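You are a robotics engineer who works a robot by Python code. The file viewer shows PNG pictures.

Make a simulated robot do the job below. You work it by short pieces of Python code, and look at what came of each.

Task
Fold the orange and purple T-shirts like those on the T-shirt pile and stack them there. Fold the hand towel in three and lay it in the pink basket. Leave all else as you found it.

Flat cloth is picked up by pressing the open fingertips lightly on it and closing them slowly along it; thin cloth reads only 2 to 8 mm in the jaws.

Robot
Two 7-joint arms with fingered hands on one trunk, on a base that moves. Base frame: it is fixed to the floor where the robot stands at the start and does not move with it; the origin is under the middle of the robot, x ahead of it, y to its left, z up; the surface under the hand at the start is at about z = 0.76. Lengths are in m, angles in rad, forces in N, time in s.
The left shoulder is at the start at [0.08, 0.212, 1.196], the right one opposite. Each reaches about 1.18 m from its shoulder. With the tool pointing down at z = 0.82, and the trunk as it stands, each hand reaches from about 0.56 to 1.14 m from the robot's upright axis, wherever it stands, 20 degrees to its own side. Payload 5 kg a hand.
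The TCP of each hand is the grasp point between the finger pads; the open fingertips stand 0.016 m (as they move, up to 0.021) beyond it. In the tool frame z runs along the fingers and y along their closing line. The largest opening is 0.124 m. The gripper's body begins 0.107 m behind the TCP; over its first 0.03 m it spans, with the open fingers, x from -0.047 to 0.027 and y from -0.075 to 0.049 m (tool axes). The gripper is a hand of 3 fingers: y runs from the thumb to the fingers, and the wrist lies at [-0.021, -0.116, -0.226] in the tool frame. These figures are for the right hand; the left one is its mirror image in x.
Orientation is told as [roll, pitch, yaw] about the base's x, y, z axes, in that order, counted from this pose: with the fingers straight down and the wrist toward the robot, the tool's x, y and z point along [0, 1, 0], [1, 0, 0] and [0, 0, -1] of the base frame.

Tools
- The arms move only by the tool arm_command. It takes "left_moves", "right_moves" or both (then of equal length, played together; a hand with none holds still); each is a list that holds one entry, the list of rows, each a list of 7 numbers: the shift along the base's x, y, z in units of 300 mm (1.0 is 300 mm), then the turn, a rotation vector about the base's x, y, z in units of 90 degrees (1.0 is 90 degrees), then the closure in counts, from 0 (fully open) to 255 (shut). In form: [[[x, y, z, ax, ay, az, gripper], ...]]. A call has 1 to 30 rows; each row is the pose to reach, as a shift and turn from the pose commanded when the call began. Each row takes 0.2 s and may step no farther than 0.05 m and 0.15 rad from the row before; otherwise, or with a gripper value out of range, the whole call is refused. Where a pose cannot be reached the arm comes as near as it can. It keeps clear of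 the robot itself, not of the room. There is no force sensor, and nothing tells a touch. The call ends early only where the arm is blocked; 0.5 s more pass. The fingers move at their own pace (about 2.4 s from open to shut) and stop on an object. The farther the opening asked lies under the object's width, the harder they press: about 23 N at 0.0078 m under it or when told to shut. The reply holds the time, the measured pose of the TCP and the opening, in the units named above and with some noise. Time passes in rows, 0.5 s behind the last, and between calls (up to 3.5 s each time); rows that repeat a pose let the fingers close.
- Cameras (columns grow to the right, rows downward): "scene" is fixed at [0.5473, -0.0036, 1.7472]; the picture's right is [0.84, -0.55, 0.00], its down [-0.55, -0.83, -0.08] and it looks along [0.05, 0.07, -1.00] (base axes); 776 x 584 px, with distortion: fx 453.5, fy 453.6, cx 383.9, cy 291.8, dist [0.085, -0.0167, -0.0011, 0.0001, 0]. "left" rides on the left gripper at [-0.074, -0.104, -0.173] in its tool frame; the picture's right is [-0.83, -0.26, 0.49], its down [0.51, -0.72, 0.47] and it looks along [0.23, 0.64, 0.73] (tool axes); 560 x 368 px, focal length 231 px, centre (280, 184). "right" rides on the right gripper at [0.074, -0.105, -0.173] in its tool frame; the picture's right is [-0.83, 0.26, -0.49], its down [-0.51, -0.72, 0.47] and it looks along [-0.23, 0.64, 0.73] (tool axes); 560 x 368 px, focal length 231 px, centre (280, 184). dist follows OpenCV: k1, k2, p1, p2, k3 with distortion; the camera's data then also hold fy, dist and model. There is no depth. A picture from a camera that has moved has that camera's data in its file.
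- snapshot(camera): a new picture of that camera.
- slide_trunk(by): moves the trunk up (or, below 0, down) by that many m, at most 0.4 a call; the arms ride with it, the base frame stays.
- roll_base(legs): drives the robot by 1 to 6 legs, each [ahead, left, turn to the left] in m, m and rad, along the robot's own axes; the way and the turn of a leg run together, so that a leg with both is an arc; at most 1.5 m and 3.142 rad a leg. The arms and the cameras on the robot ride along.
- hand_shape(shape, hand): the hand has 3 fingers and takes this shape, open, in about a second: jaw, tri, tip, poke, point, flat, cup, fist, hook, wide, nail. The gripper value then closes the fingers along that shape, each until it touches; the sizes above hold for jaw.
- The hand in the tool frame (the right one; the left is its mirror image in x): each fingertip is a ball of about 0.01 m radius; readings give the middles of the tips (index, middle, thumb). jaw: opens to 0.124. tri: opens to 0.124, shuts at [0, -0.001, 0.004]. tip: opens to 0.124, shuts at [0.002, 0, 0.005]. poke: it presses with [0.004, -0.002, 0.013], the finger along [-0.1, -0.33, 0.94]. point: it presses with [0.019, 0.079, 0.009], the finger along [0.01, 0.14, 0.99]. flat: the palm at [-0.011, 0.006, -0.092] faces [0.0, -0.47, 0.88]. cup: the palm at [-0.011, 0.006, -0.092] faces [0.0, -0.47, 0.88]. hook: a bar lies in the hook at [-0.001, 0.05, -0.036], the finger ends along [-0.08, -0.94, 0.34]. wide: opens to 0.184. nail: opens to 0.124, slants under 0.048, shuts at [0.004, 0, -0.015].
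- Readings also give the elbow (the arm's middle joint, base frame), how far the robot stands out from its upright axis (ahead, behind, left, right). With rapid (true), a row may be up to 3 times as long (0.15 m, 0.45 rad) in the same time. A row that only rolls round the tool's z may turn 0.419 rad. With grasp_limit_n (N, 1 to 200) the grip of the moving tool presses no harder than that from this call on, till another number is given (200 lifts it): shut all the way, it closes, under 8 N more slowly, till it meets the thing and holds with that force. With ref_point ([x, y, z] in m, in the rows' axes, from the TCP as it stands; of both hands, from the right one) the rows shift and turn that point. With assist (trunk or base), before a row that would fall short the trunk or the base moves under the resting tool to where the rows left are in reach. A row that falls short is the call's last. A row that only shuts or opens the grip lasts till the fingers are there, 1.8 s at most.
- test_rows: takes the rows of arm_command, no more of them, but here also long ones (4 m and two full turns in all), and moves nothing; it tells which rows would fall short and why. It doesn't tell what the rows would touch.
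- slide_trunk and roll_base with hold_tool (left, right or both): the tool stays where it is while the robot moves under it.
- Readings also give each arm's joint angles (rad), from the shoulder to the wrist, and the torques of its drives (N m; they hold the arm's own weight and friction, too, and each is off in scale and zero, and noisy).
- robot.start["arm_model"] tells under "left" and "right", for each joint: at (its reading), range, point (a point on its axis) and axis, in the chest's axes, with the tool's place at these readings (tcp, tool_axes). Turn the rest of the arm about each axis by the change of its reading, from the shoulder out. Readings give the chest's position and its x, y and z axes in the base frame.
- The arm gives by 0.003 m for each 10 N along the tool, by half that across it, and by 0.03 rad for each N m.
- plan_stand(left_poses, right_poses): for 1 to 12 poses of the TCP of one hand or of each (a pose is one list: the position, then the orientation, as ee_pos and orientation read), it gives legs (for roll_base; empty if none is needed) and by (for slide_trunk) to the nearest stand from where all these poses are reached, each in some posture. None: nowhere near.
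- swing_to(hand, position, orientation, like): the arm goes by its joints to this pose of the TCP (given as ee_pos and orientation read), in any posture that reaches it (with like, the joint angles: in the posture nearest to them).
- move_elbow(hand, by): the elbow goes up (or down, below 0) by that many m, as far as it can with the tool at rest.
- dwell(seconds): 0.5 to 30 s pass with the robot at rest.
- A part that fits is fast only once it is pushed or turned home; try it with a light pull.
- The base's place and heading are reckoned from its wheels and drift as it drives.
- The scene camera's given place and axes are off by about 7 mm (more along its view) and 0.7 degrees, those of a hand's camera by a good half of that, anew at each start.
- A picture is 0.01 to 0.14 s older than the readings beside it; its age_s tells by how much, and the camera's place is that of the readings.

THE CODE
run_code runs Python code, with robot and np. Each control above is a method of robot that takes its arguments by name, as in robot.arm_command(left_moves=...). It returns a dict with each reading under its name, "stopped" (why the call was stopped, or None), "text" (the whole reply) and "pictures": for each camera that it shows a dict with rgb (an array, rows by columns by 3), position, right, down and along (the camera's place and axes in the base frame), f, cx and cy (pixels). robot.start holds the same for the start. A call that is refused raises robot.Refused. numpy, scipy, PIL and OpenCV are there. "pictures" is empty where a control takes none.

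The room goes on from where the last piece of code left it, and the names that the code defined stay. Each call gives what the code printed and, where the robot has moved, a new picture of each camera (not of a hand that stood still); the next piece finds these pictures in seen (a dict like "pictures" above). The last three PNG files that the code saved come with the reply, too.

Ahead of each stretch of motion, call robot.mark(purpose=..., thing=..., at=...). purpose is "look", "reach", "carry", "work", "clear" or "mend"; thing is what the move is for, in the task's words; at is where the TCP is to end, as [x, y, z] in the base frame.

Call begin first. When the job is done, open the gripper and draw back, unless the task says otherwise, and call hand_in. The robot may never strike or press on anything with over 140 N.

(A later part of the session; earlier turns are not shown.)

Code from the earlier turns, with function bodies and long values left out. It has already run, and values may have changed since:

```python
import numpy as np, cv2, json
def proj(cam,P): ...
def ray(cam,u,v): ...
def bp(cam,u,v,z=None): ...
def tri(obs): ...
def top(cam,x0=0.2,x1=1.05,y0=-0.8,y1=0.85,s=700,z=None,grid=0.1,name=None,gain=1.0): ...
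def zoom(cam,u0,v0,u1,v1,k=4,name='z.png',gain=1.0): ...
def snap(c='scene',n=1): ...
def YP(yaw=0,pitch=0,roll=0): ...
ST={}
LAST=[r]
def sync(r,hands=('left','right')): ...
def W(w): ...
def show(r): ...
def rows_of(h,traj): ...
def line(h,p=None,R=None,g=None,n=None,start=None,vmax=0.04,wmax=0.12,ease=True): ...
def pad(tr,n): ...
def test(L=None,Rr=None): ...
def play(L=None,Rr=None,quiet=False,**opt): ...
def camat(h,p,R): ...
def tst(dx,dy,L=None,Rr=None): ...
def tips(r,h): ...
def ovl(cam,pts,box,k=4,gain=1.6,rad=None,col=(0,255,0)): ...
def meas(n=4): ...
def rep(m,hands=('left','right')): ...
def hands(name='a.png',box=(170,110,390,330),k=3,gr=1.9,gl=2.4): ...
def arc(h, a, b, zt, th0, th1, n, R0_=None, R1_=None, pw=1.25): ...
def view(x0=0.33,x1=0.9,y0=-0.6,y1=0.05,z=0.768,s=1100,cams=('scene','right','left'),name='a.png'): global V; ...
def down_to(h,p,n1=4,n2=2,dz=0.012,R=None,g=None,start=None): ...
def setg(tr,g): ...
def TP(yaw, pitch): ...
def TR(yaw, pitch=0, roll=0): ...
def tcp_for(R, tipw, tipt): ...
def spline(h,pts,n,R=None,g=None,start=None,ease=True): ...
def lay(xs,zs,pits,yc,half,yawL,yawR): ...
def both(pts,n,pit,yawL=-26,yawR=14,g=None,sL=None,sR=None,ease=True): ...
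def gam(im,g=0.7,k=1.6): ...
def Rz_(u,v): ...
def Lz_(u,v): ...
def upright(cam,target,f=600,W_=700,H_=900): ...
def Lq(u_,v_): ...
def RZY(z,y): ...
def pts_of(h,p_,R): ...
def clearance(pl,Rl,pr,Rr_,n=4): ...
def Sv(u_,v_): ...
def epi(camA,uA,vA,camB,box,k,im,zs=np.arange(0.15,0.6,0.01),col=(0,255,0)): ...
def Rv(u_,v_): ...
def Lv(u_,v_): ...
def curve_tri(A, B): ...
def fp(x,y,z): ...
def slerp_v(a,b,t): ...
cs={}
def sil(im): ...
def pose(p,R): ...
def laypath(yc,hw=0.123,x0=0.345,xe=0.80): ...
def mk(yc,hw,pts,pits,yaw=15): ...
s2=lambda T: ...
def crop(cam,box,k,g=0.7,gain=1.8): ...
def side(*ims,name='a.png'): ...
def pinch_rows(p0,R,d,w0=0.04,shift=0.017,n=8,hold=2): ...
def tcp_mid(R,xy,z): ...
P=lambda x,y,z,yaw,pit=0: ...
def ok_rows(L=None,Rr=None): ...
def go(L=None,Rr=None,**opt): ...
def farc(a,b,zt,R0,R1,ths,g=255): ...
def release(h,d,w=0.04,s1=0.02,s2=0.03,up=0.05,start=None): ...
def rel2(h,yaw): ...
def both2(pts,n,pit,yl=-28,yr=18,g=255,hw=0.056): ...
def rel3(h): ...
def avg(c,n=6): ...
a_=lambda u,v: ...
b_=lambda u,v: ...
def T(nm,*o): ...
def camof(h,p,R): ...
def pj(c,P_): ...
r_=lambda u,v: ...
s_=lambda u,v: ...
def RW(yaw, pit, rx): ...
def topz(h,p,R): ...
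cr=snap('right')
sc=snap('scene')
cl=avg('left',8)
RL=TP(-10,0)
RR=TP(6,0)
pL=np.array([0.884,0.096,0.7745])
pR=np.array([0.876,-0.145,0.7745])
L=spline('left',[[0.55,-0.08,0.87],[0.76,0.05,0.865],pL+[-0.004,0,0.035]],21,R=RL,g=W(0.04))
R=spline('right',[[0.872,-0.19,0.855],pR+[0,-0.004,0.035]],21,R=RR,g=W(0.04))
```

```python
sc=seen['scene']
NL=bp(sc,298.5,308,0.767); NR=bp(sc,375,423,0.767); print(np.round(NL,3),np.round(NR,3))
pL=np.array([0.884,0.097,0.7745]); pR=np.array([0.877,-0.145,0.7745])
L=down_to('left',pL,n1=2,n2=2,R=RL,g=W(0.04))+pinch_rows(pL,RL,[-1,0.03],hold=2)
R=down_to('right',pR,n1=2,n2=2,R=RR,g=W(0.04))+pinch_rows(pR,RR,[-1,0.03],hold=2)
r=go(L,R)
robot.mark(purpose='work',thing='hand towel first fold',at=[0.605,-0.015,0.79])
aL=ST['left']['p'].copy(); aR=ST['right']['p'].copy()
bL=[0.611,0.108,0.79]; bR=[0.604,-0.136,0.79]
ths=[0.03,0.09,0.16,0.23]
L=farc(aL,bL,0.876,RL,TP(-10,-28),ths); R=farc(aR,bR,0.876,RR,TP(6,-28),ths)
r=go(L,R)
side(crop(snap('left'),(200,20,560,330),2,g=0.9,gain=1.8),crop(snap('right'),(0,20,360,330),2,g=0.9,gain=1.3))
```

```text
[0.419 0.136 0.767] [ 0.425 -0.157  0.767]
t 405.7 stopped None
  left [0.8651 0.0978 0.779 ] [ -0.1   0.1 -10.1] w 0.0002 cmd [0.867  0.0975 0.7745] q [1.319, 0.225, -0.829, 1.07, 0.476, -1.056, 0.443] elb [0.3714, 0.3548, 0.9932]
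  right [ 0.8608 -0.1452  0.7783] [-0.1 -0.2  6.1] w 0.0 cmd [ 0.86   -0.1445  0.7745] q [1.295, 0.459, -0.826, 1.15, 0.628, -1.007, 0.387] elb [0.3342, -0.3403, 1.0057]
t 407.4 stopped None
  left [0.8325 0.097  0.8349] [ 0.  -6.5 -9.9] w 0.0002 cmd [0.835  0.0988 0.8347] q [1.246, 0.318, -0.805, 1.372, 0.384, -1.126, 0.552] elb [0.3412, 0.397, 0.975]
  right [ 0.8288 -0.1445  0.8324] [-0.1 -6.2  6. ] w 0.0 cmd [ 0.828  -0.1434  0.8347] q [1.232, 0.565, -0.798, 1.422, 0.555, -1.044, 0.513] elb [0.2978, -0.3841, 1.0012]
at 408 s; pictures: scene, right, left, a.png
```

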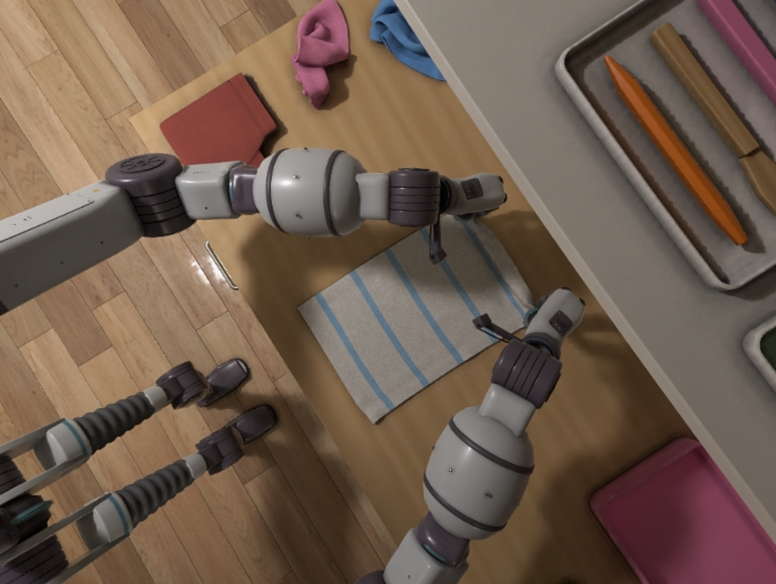

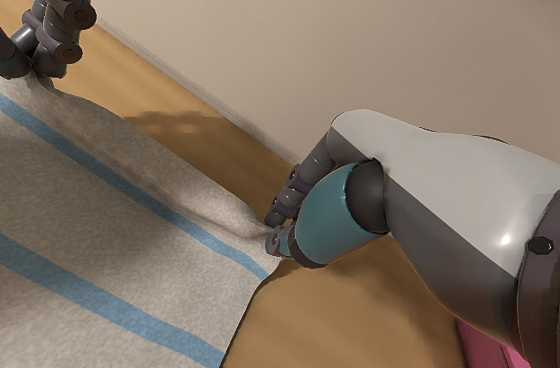

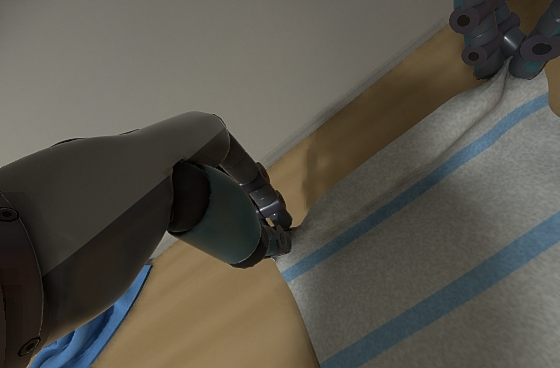

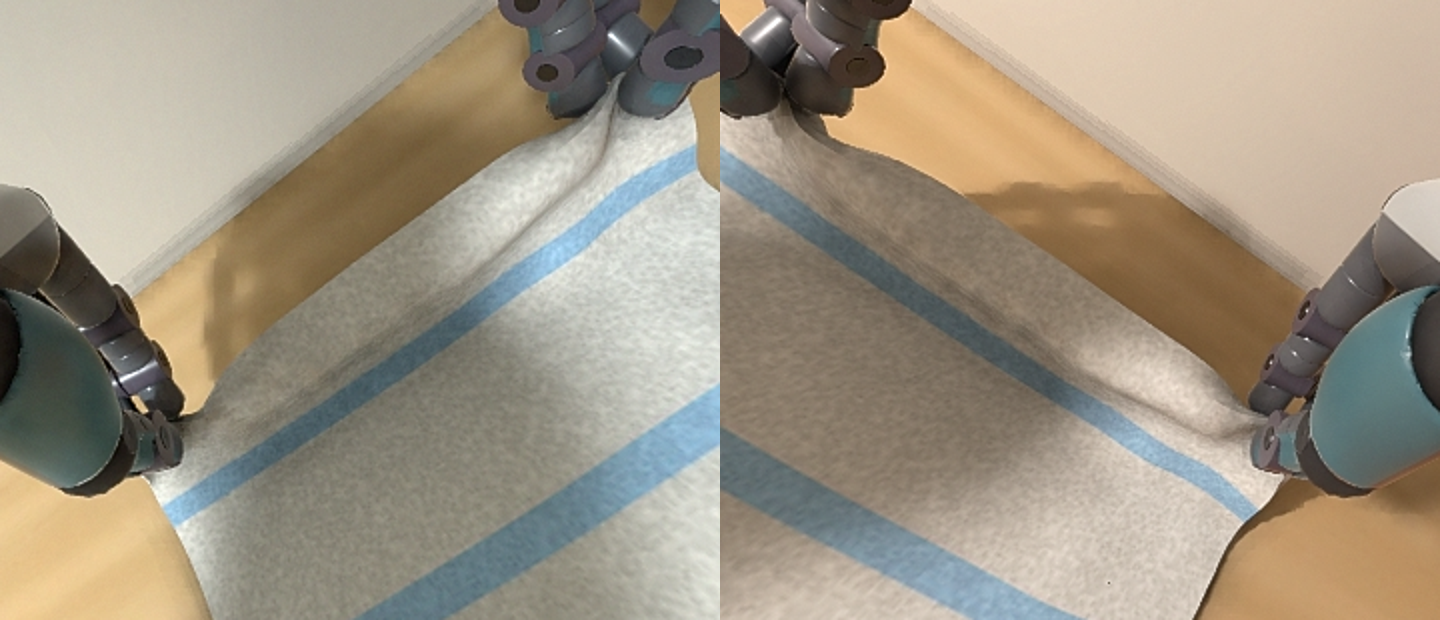

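```python
bL=[0.611,0.109,0.79]; bR=[0.606,-0.138,0.79]
ths=[0.30,0.38,0.46,0.54,0.62,0.70,0.78,0.86,0.93,0.98,1.0]
L=farc(aL,bL,0.876,RL,TP(-10,-28),ths); R=farc(aR,bR,0.876,RR,TP(6,-28),ths)
r=go(L,R)
view(0.38,0.80,-0.22,0.2,0.772,1400)
```

```text
t 412.7 stopped None
  left [0.6107 0.1079 0.7887] [ -0.1 -28.1 -10. ] w 0.0002 cmd [0.611 0.109 0.79 ] q [0.717, 0.56, -0.813, 2.016, -0.248, -0.969, 0.955] elb [0.1322, 0.5054, 0.8773]
  right [ 0.6069 -0.1385  0.7893] [ -0.2 -28.1   6.1] w 0.0 cmd [ 0.606 -0.138  0.79 ] q [0.6, 0.796, -0.649, 2.051, -0.155, -0.826, 1.016] elb [0.0712, -0.4746, 0.9287]
at 413 s; pictures: scene, right, left, a.png
```

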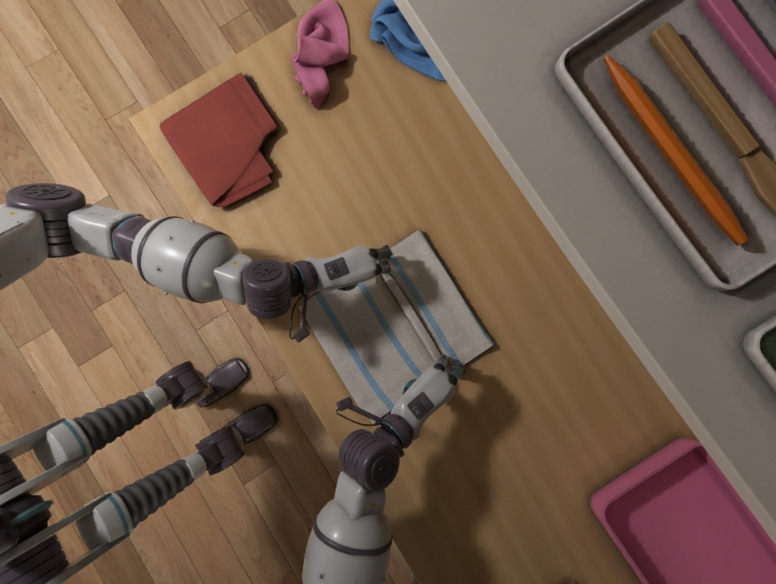

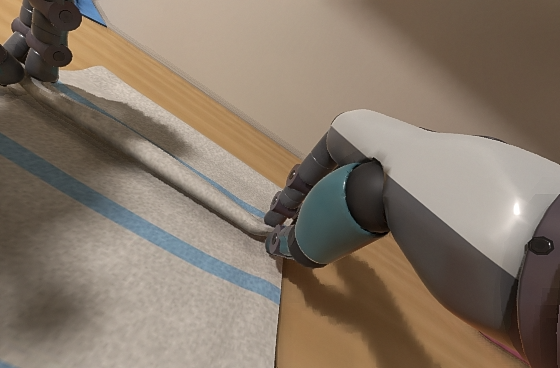

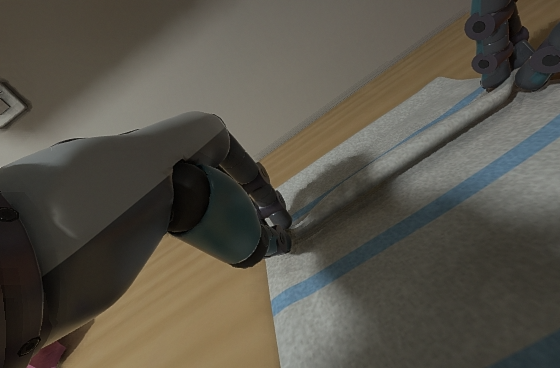

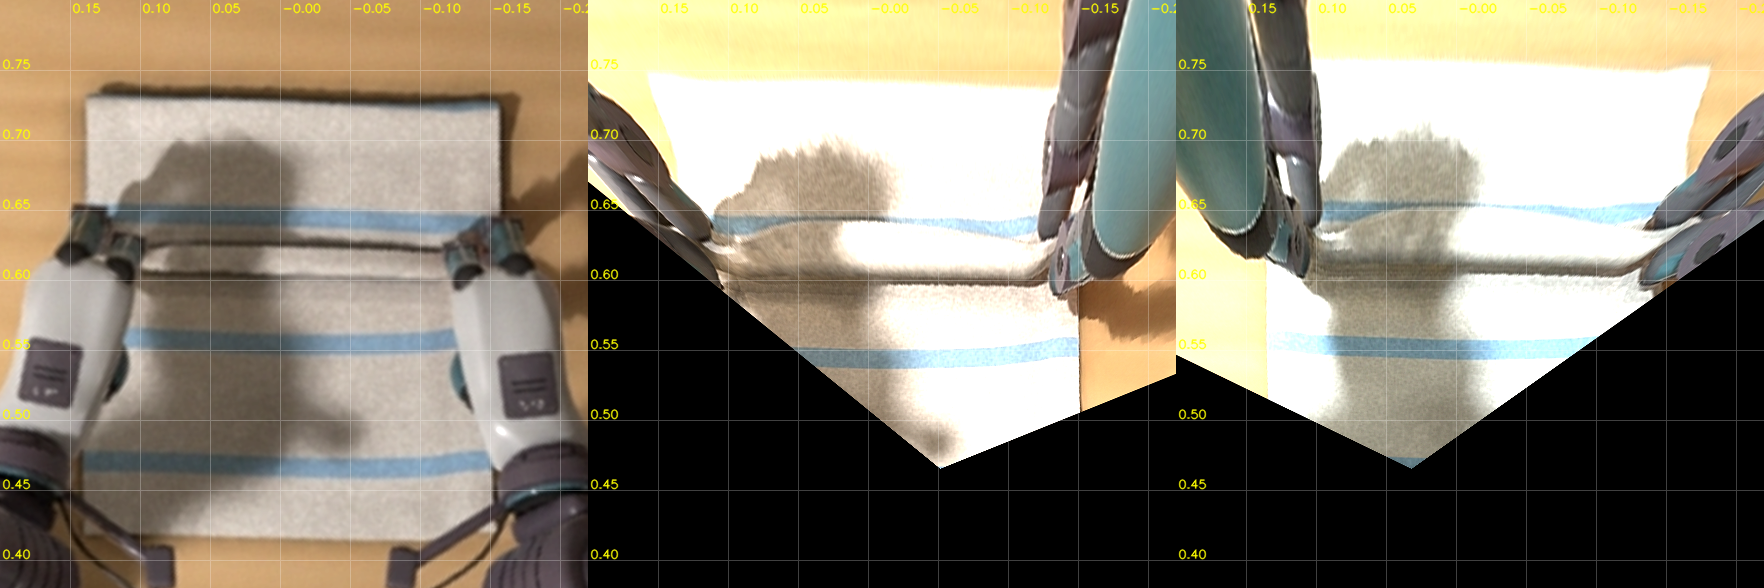

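```python
robot.mark(purpose='clear',thing='hand towel',at=[0.55,-0.015,0.83])
def rel4(h,yaw,d=-1,p0=-28,p1=-8,dz=0.0):
    p=ST[h]['p'].copy(); g=W(0.034)
    T=[(p+np.array([0.015*d,0,0.001])*a,TP(yaw,p0+(p1-p0)*0.3*a),255+(g-255)*a) for a in (0.33,0.67,1)]
    T+=[(p+np.array([dx*d,0,z+dz]),TP(yaw,p0+(p1-p0)*k),g) for dx,z,k in [(0.028,0.0,0.55),(0.042,-0.001,0.8),(0.056,-0.001,1),(0.068,0.008,1),(0.078,0.035,1)]]
    return T
r=go(rel4('left',-10),rel4('right',6))
view(0.38,0.80,-0.22,0.2,0.772,1400)
```

```text
t 414.8 stopped None
  left [0.5322 0.1099 0.8265] [ -0.2  -8.1 -10.1] w 0.0353 cmd [0.533 0.109 0.825] q [0.819, 0.583, -0.817, 2.192, 0.145, -1.408, 0.831] elb [0.168, 0.5185, 0.9001]
  right [ 0.5286 -0.1371  0.8229] [ 0.2 -8.1  6. ] w 0.0342 cmd [ 0.528 -0.138  0.825] q [0.733, 0.908, -0.703, 2.234, 0.297, -1.206, 0.901] elb [0.1053, -0.513, 0.981]
at 415 s; pictures: scene, right, left, a.png
```

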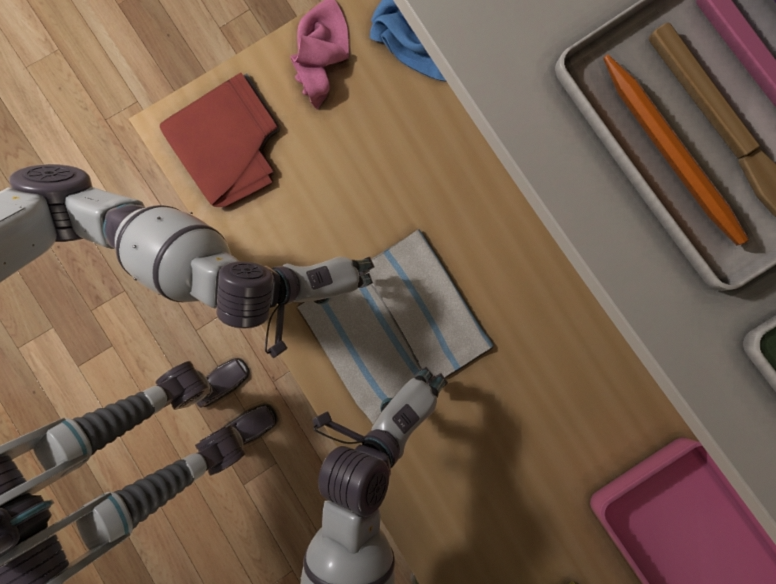

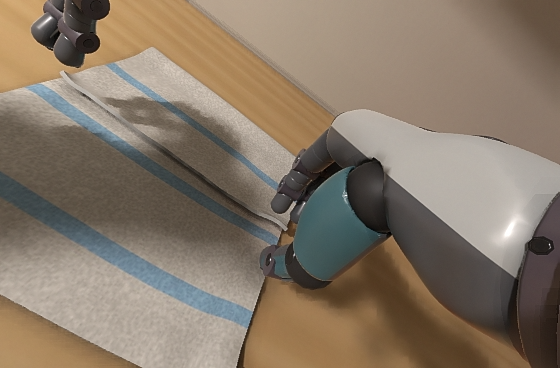

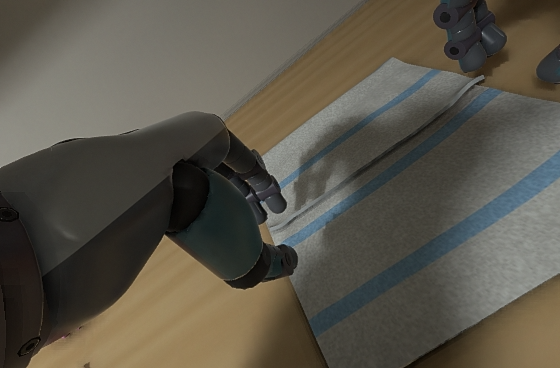

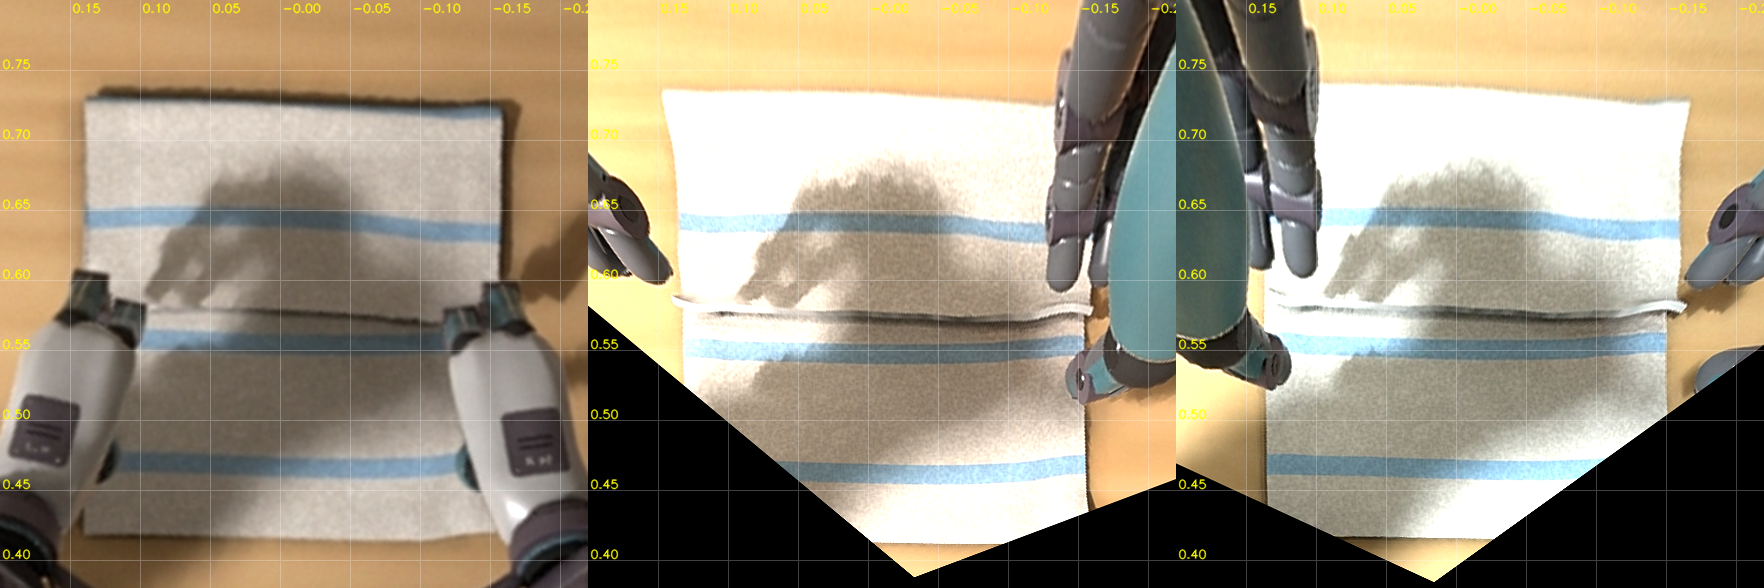

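```python
RL=TP(-8,-12); RR=TP(4,-12)
pL=np.array([0.422,0.112,0.778]); pR=np.array([0.426,-0.132,0.778])
Lk=[(np.array([0.47,0.112,0.82]),RL),(pL+[0,0,0.025],RL),(pL,RL),(pL+[0.03,0,0.05],RL),(np.array([0.57,0.11,0.88]),TP(-8,0)),(np.array([0.75,0.11,0.8]),TP(-8,20))]
Rk=[(np.array([0.47,-0.132,0.82]),RR),(pR+[0,0,0.025],RR),(pR,RR),(pR+[0.03,0,0.05],RR),(np.array([0.57,-0.13,0.88]),TP(4,0)),(np.array([0.75,-0.13,0.8]),TP(4,20))]
for dx,dy in [(0,0),(-0.03,-0.07),(-0.05,-0.07)]: print(dx,dy); tst(dx,dy,Lk,Rk)
print(LAST[0]['trunk travel left (down, up)'])
```

```text
0 0
    ['every row is in reach']
-0.03 -0.07
    ['every row is in reach']
-0.05 -0.07
    ['every row is in reach']
[-0.463, 0.1]
at 415 s; pictures: scene
```

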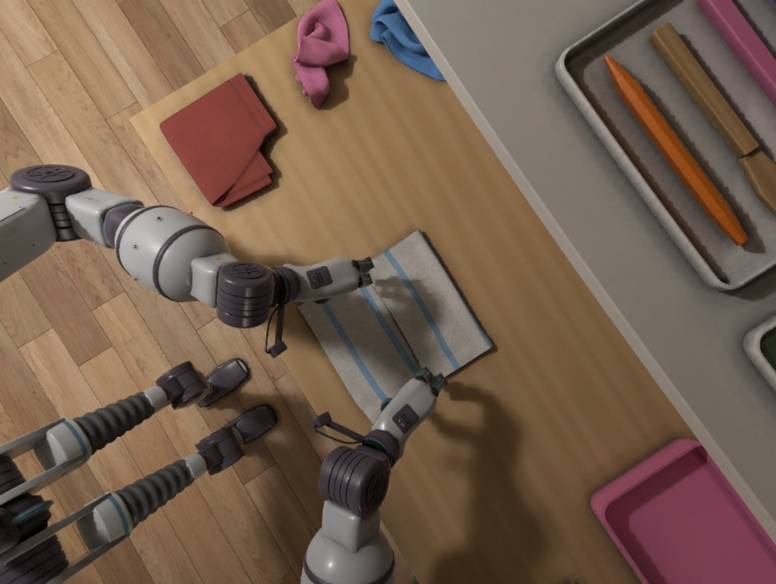

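```python
robot.mark(purpose='reach',thing='hand towel near corners',at=[0.44,-0.01,0.775])
pL=np.array([0.423,0.111,0.778]); pR=np.array([0.427,-0.131,0.778])
def pinch2(p0,Rk,d):
    pr=pinch_rows(p0,Rk,d,hold=2)
    return [(p-[0,0,0.0035*min(1,(i+1)/7)],R_,g) for i,(p,R_,g) in enumerate(pr)]
L=spline('left',[[0.47,0.111,0.822],pL+[0.002,0,0.02]],6,R=RL,g=W(0.04))+[(pL+[0,0,0.007],RL,W(0.04)),(pL,RL,W(0.04))]+pinch2(pL,RL,[1,-0.03])
R=spline('right',[[0.47,-0.133,0.822],pR+[0.002,0,0.02]],6,R=RR,g=W(0.04))+[(pR+[0,0,0.007],RR,W(0.04)),(pR,RR,W(0.04))]+pinch2(pR,RR,[1,-0.03])
r=go(L,R)
robot.mark(purpose='work',thing='hand towel second fold',at=[0.69,-0.012,0.795])
aL=ST['left']['p'].copy(); aR=ST['right']['p'].copy()
bL=[0.69,0.111,0.795]; bR=[0.678,-0.134,0.795]
ths=[0.03,0.09,0.16,0.23]
L=farc(aL,bL,0.872,RL,TP(-8,20),ths); R=farc(aR,bR,0.872,RR,TP(4,20),ths)
r=go(L,R)
side(crop(snap('left'),(200,20,560,330),2,g=0.9,gain=1.8),crop(snap('right'),(0,20,360,330),2,g=0.9,gain=1.3))
```

```text
t 419.0 stopped None
  left [0.4391 0.1098 0.7741] [ -0.2 -12.3  -8. ] w 0.0111 cmd [0.44   0.1105 0.7745] q [0.604, 0.641, -0.902, 2.306, -0.152, -1.342, 0.972] elb [0.0767, 0.5371, 0.8804]
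  right [ 0.4425 -0.1328  0.7758] [  0.2 -11.7   4.1] w 0.014 cmd [ 0.444  -0.1315  0.7745] q [0.49, 0.953, -0.724, 2.342, -0.009, -1.14, 1.075] elb [0.0314, -0.5241, 0.9773]
t 420.5 stopped None
  left [0.4697 0.1096 0.8291] [ 0.2 -4.8 -8.3] w 0.0001 cmd [0.4712 0.1106 0.8313] q [0.764, 0.588, -0.834, 2.313, 0.117, -1.548, 0.876] elb [0.1444, 0.5167, 0.8894]
  right [ 0.4755 -0.1327  0.8291] [ 0.  -4.4  4.1] w 0.0102 cmd [ 0.4732 -0.1318  0.8313] q [0.689, 0.937, -0.702, 2.346, 0.305, -1.321, 0.962] elb [0.0844, -0.5191, 0.9885]
at 421 s; pictures: scene, right, left, a.png
```

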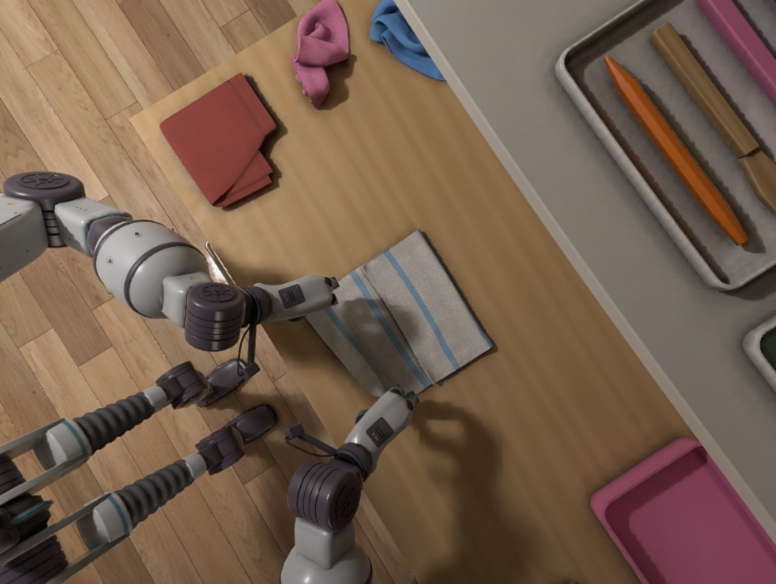

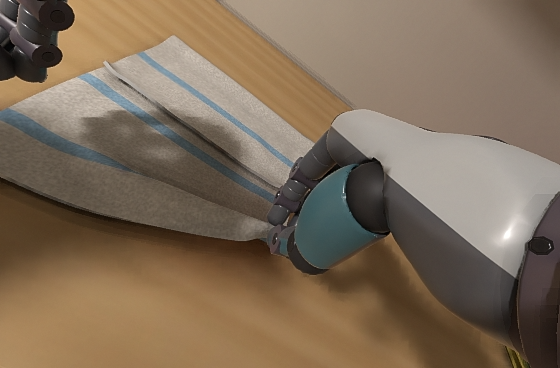

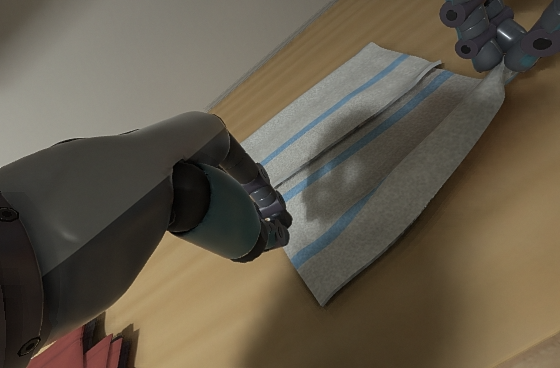

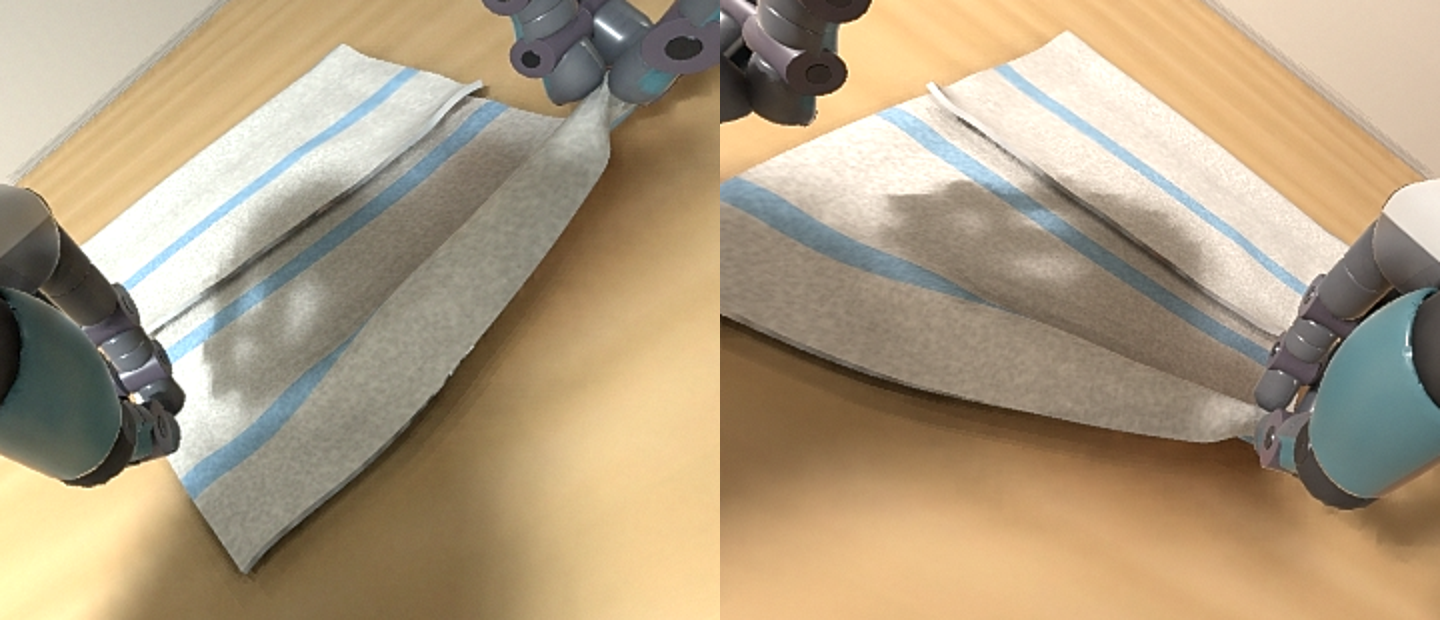

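```python
cl=snap('left')
e=[bp(cl,u,v,0.768) for u,v in [(323,305),(345,286),(295,266),(380,252)]]; print(np.round(e,3))
print(LAST[0]['left_fingertips'],LAST[0]['right_fingertips'])
top(cl,0.37,0.55,0.02,0.2,s=4000,z=0.768,grid=0.02,name='a.png',gain=1.8)
```

```text
[[0.416 0.119 0.768]
 [0.419 0.092 0.768]
 [0.464 0.128 0.768]
 [0.427 0.047 0.768]]
[[-0.0084, 0.008, 0.0049], [0.0157, 0.0065, 0.0034], [-0.0004, -0.0071, 0.0023]] [[0.0082, 0.0108, 0.0042], [-0.0138, 0.0122, 0.0034], [0.0, -0.0078, 0.0002]]
at 423 s; pictures: a.png
```

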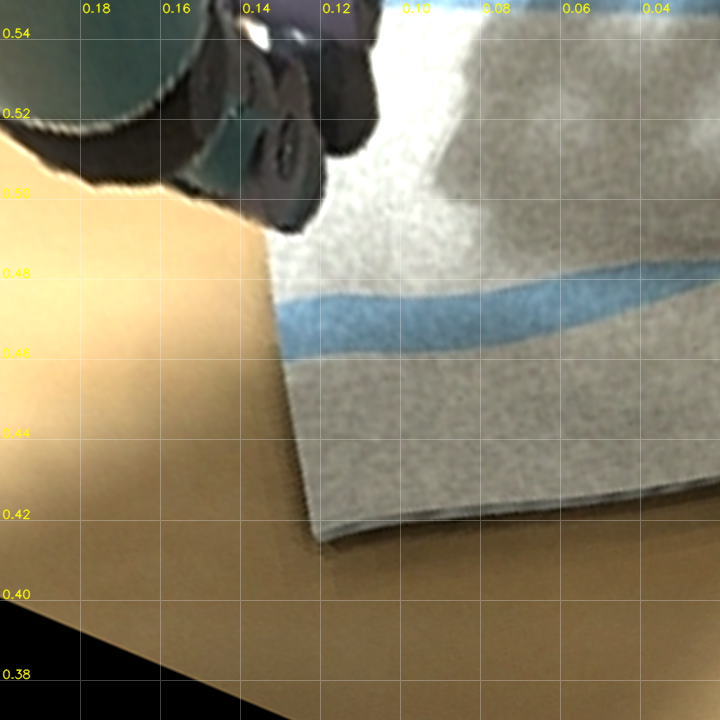

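```python
robot.mark(purpose='mend',thing='hand towel near corner',at=[0.446,0.099,0.774])
RL=TP(-4,-8); pL=np.array([0.429,0.099,0.777])
L=spline('left',[[0.445,0.104,0.815],pL+[0.001,0,0.018]],5,R=RL,g=W(0.04))+[(pL+[0,0,0.006],RL,W(0.04)),(pL,RL,W(0.04))]+pinch2(pL,RL,[1,0])
L+=[L[-1]]*2
r=go(L,None)
print(r['left_fingertips'])
L=spline('left',[[0.452,0.10,0.797],[0.474,0.103,0.83]],5,R=TP(-6,-4))
r=go(L,None)
side(crop(snap('left'),(200,20,560,330),2,g=0.9,gain=1.8),crop(snap('right'),(0,20,360,330),2,g=0.9,gain=1.3))
```

```text
t 427.2 stopped None
  left [0.4444 0.0978 0.7758] [-0.3 -8.  -4.2] w 0.0111 cmd [0.446  0.099  0.7735] q [0.649, 0.572, -0.904, 2.279, -0.106, -1.466, 0.979] elb [0.1017, 0.5112, 0.8712]
  right [ 0.4717 -0.132   0.8297] [ 0.  -4.5  4.1] w 0.0102 cmd [ 0.4732 -0.1318  0.8313] q [0.686, 0.937, -0.702, 2.346, 0.302, -1.319, 0.963] elb [0.0871, -0.5202, 0.9873]
[[-0.0072, 0.0116, 0.0042], [0.0156, 0.0116, 0.003], [-0.0012, -0.0099, 0.0005]]
t 428.8 stopped None
  left [0.473  0.1031 0.8302] [-0.2 -4.1 -6. ] w 0.01 cmd [0.474 0.103 0.83 ] q [0.77, 0.55, -0.834, 2.292, 0.099, -1.587, 0.892] elb [0.1528, 0.5022, 0.8813]
  right [ 0.4722 -0.132   0.8296] [ 0.  -4.5  4.1] w 0.0102 cmd [ 0.4732 -0.1318  0.8313] q [0.686, 0.937, -0.702, 2.346, 0.3, -1.319, 0.963] elb [0.0871, -0.5202, 0.9873]
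at 429 s; pictures: scene, left, a.png
```

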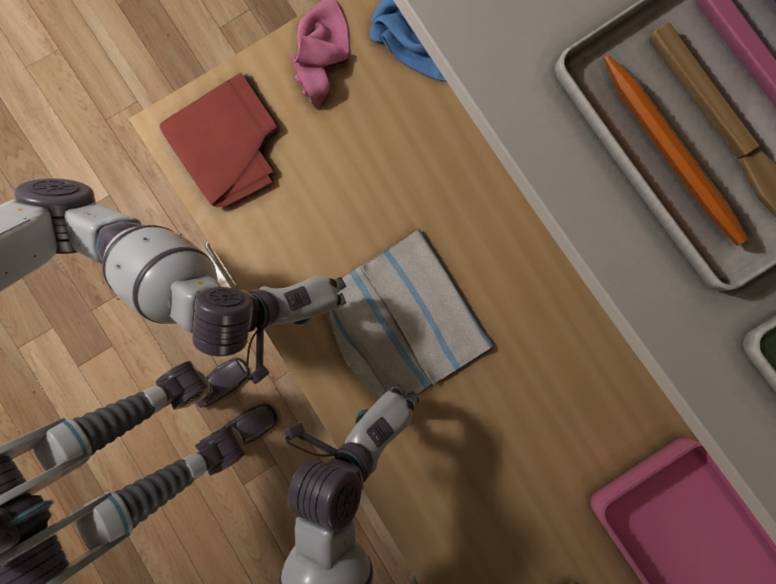

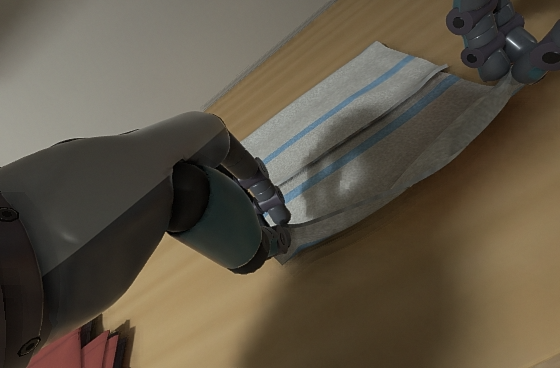

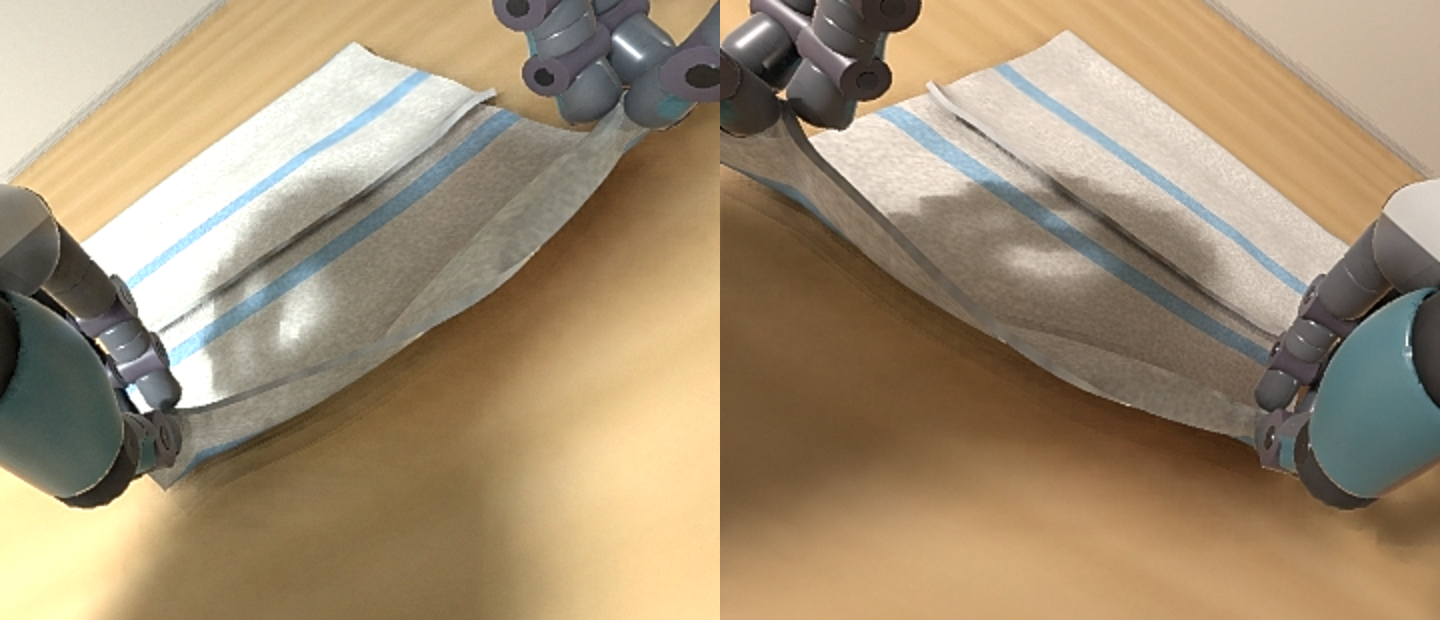

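```python
robot.mark(purpose='work',thing='hand towel second fold',at=[0.685,-0.012,0.795])
aL2=np.array([0.443,0.102,0.7745]); bL=[0.690,0.113,0.795]; bR=[0.676,-0.134,0.795]
ths=[0.29,0.37,0.45,0.53,0.61,0.69,0.77,0.85,0.92,0.975,1.0]
L=farc(aL2,bL,0.872,TP(-6,-12),TP(-8,20),ths); R=farc(aR,bR,0.872,RR,TP(4,20),ths)
r=go(L,R)
view(0.45,0.80,-0.22,0.2,0.776,1400)
```

```text
t 431.8 stopped None
  left [0.6883 0.1136 0.794 ] [-0.2 19.9 -8. ] w 0.0056 cmd [0.69  0.113 0.795] q [1.161, 0.316, -0.738, 1.492, 0.553, -1.604, 0.538] elb [0.3179, 0.3976, 0.9446]
  right [ 0.6761 -0.1334  0.7934] [ 0.  20.1  4. ] w 0.0081 cmd [ 0.676 -0.134  0.795] q [1.159, 0.585, -0.771, 1.573, 0.731, -1.517, 0.55] elb [0.2782, -0.3931, 0.984]
at 432 s; pictures: scene, right, left, a.png
```

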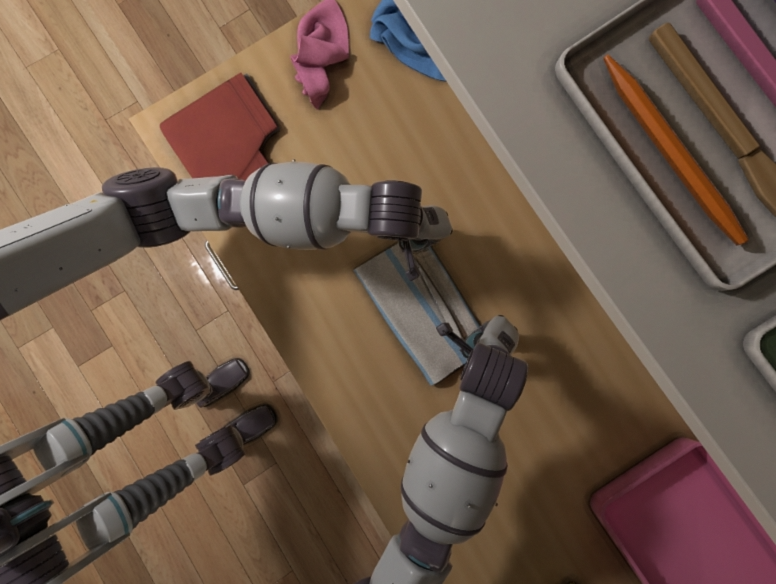

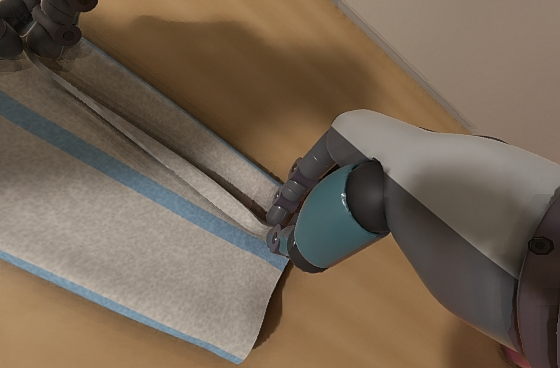

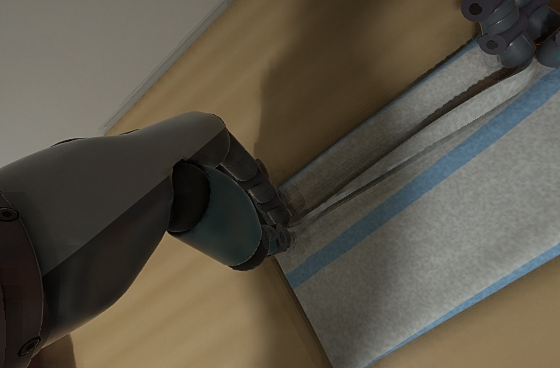

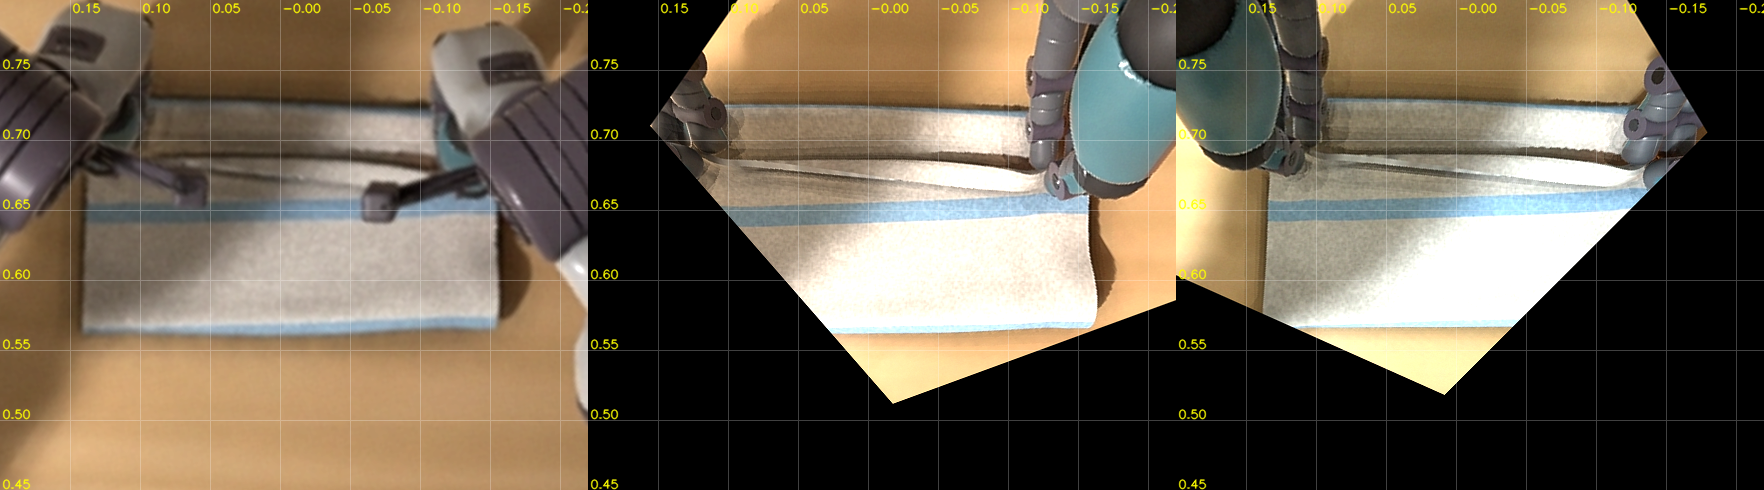

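```python
L=line('left',[0.706,0.112,0.795],n=2)
r=go(L,None,quiet=True)
robot.mark(purpose='clear',thing='hand towel',at=[0.77,-0.012,0.83])
def rel5(h,yaw):
    p=ST[h]['p'].copy(); g=W(0.034)
    T=[(p+np.array([0.015,0,0.002])*a,TP(yaw,20-7*a),255+(g-255)*a) for a in (0.33,0.67,1)]
    T+=[(p+np.array([dx,0,z]),TP(yaw,pt),g) for dx,z,pt in [(0.028,0.001,7),(0.042,0.0,2),(0.055,0.0,0),(0.064,0.012,0),(0.066,0.04,0)]]
    return T
r=go(rel5('left',-8),rel5('right',4))
view(0.48,0.83,-0.22,0.2,0.776,1400)
```

```text
t 435.0 stopped None
  left [0.7701 0.1127 0.8323] [-0.2  0.3 -7.9] w 0.0337 cmd [0.772 0.112 0.835] q [1.173, 0.339, -0.733, 1.517, 0.396, -1.328, 0.553] elb [0.3164, 0.4057, 0.9496]
  right [ 0.7446 -0.1351  0.8321] [0.  0.  4.1] w 0.0311 cmd [ 0.742 -0.134  0.835] q [1.138, 0.614, -0.747, 1.641, 0.548, -1.257, 0.597] elb [0.2674, -0.4071, 0.9822]
at 435 s; pictures: scene, right, left, a.png
```

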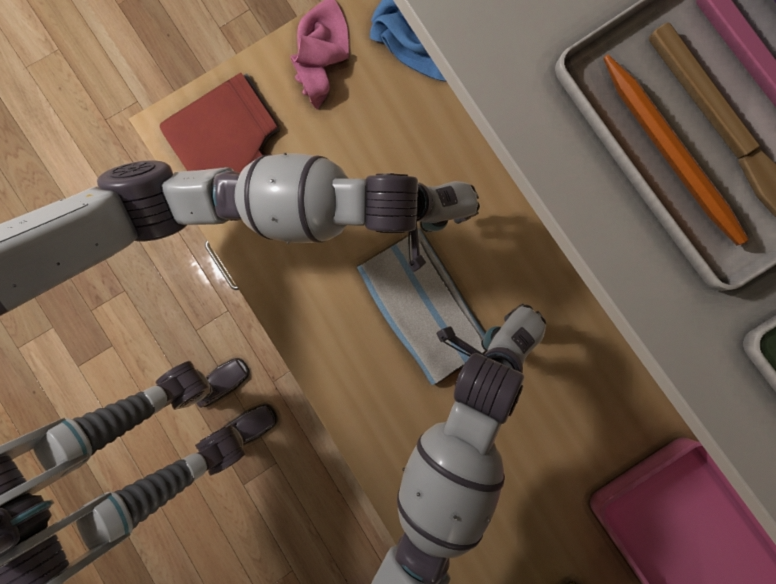

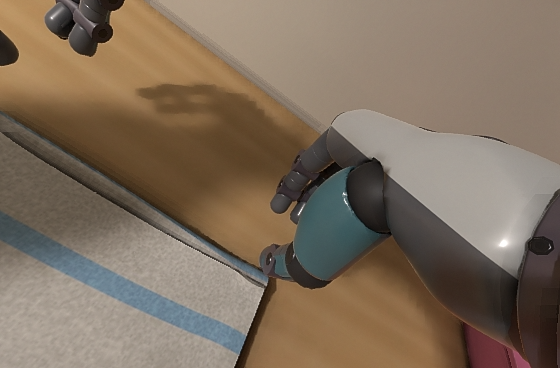

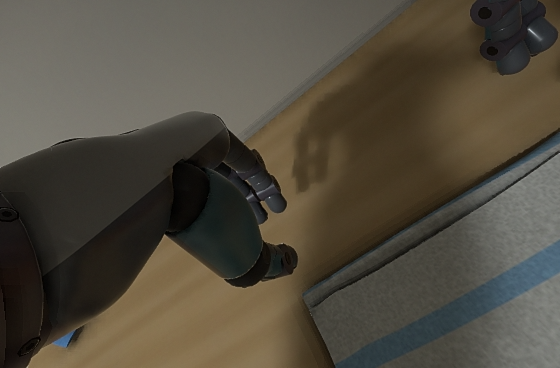

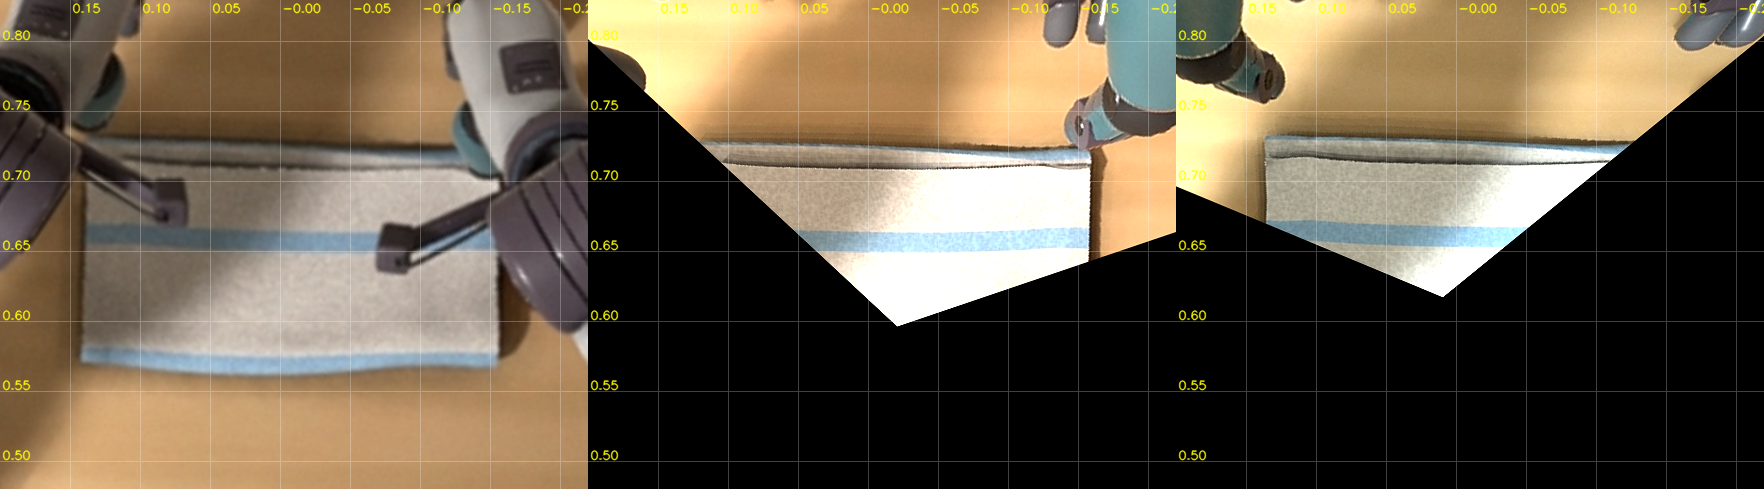

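```python
sc=avg('scene',3)
side(crop(sc,(575,420,776,584),4,g=0.9,gain=1.4),crop(cs['right'],(295,260,435,368),5,g=0.9,gain=1.5))
Lk=[P(0.76,-0.585,1.02,-10,-10),P(0.78,-0.585,0.92,-10,-5),P(0.89,-0.585,0.795,-10,-10),P(0.92,-0.585,0.80,-10,-10)]
Rk=[P(0.76,-0.815,1.02,10,-10),P(0.78,-0.815,0.92,10,-5),P(0.89,-0.815,0.795,10,-10),P(0.92,-0.815,0.80,10,-10)]
for dx,dy in [(0.04,-0.58),(0.07,-0.58),(0.07,-0.64)]: print(dx,dy); tst(dx,dy,Lk,Rk)
```

```text
0.04 -0.58
    ['every row is in reach']
0.07 -0.58
    ['every row is in reach']
0.07 -0.64
    ['every row is in reach']
at 435 s; pictures: scene, a.png
```

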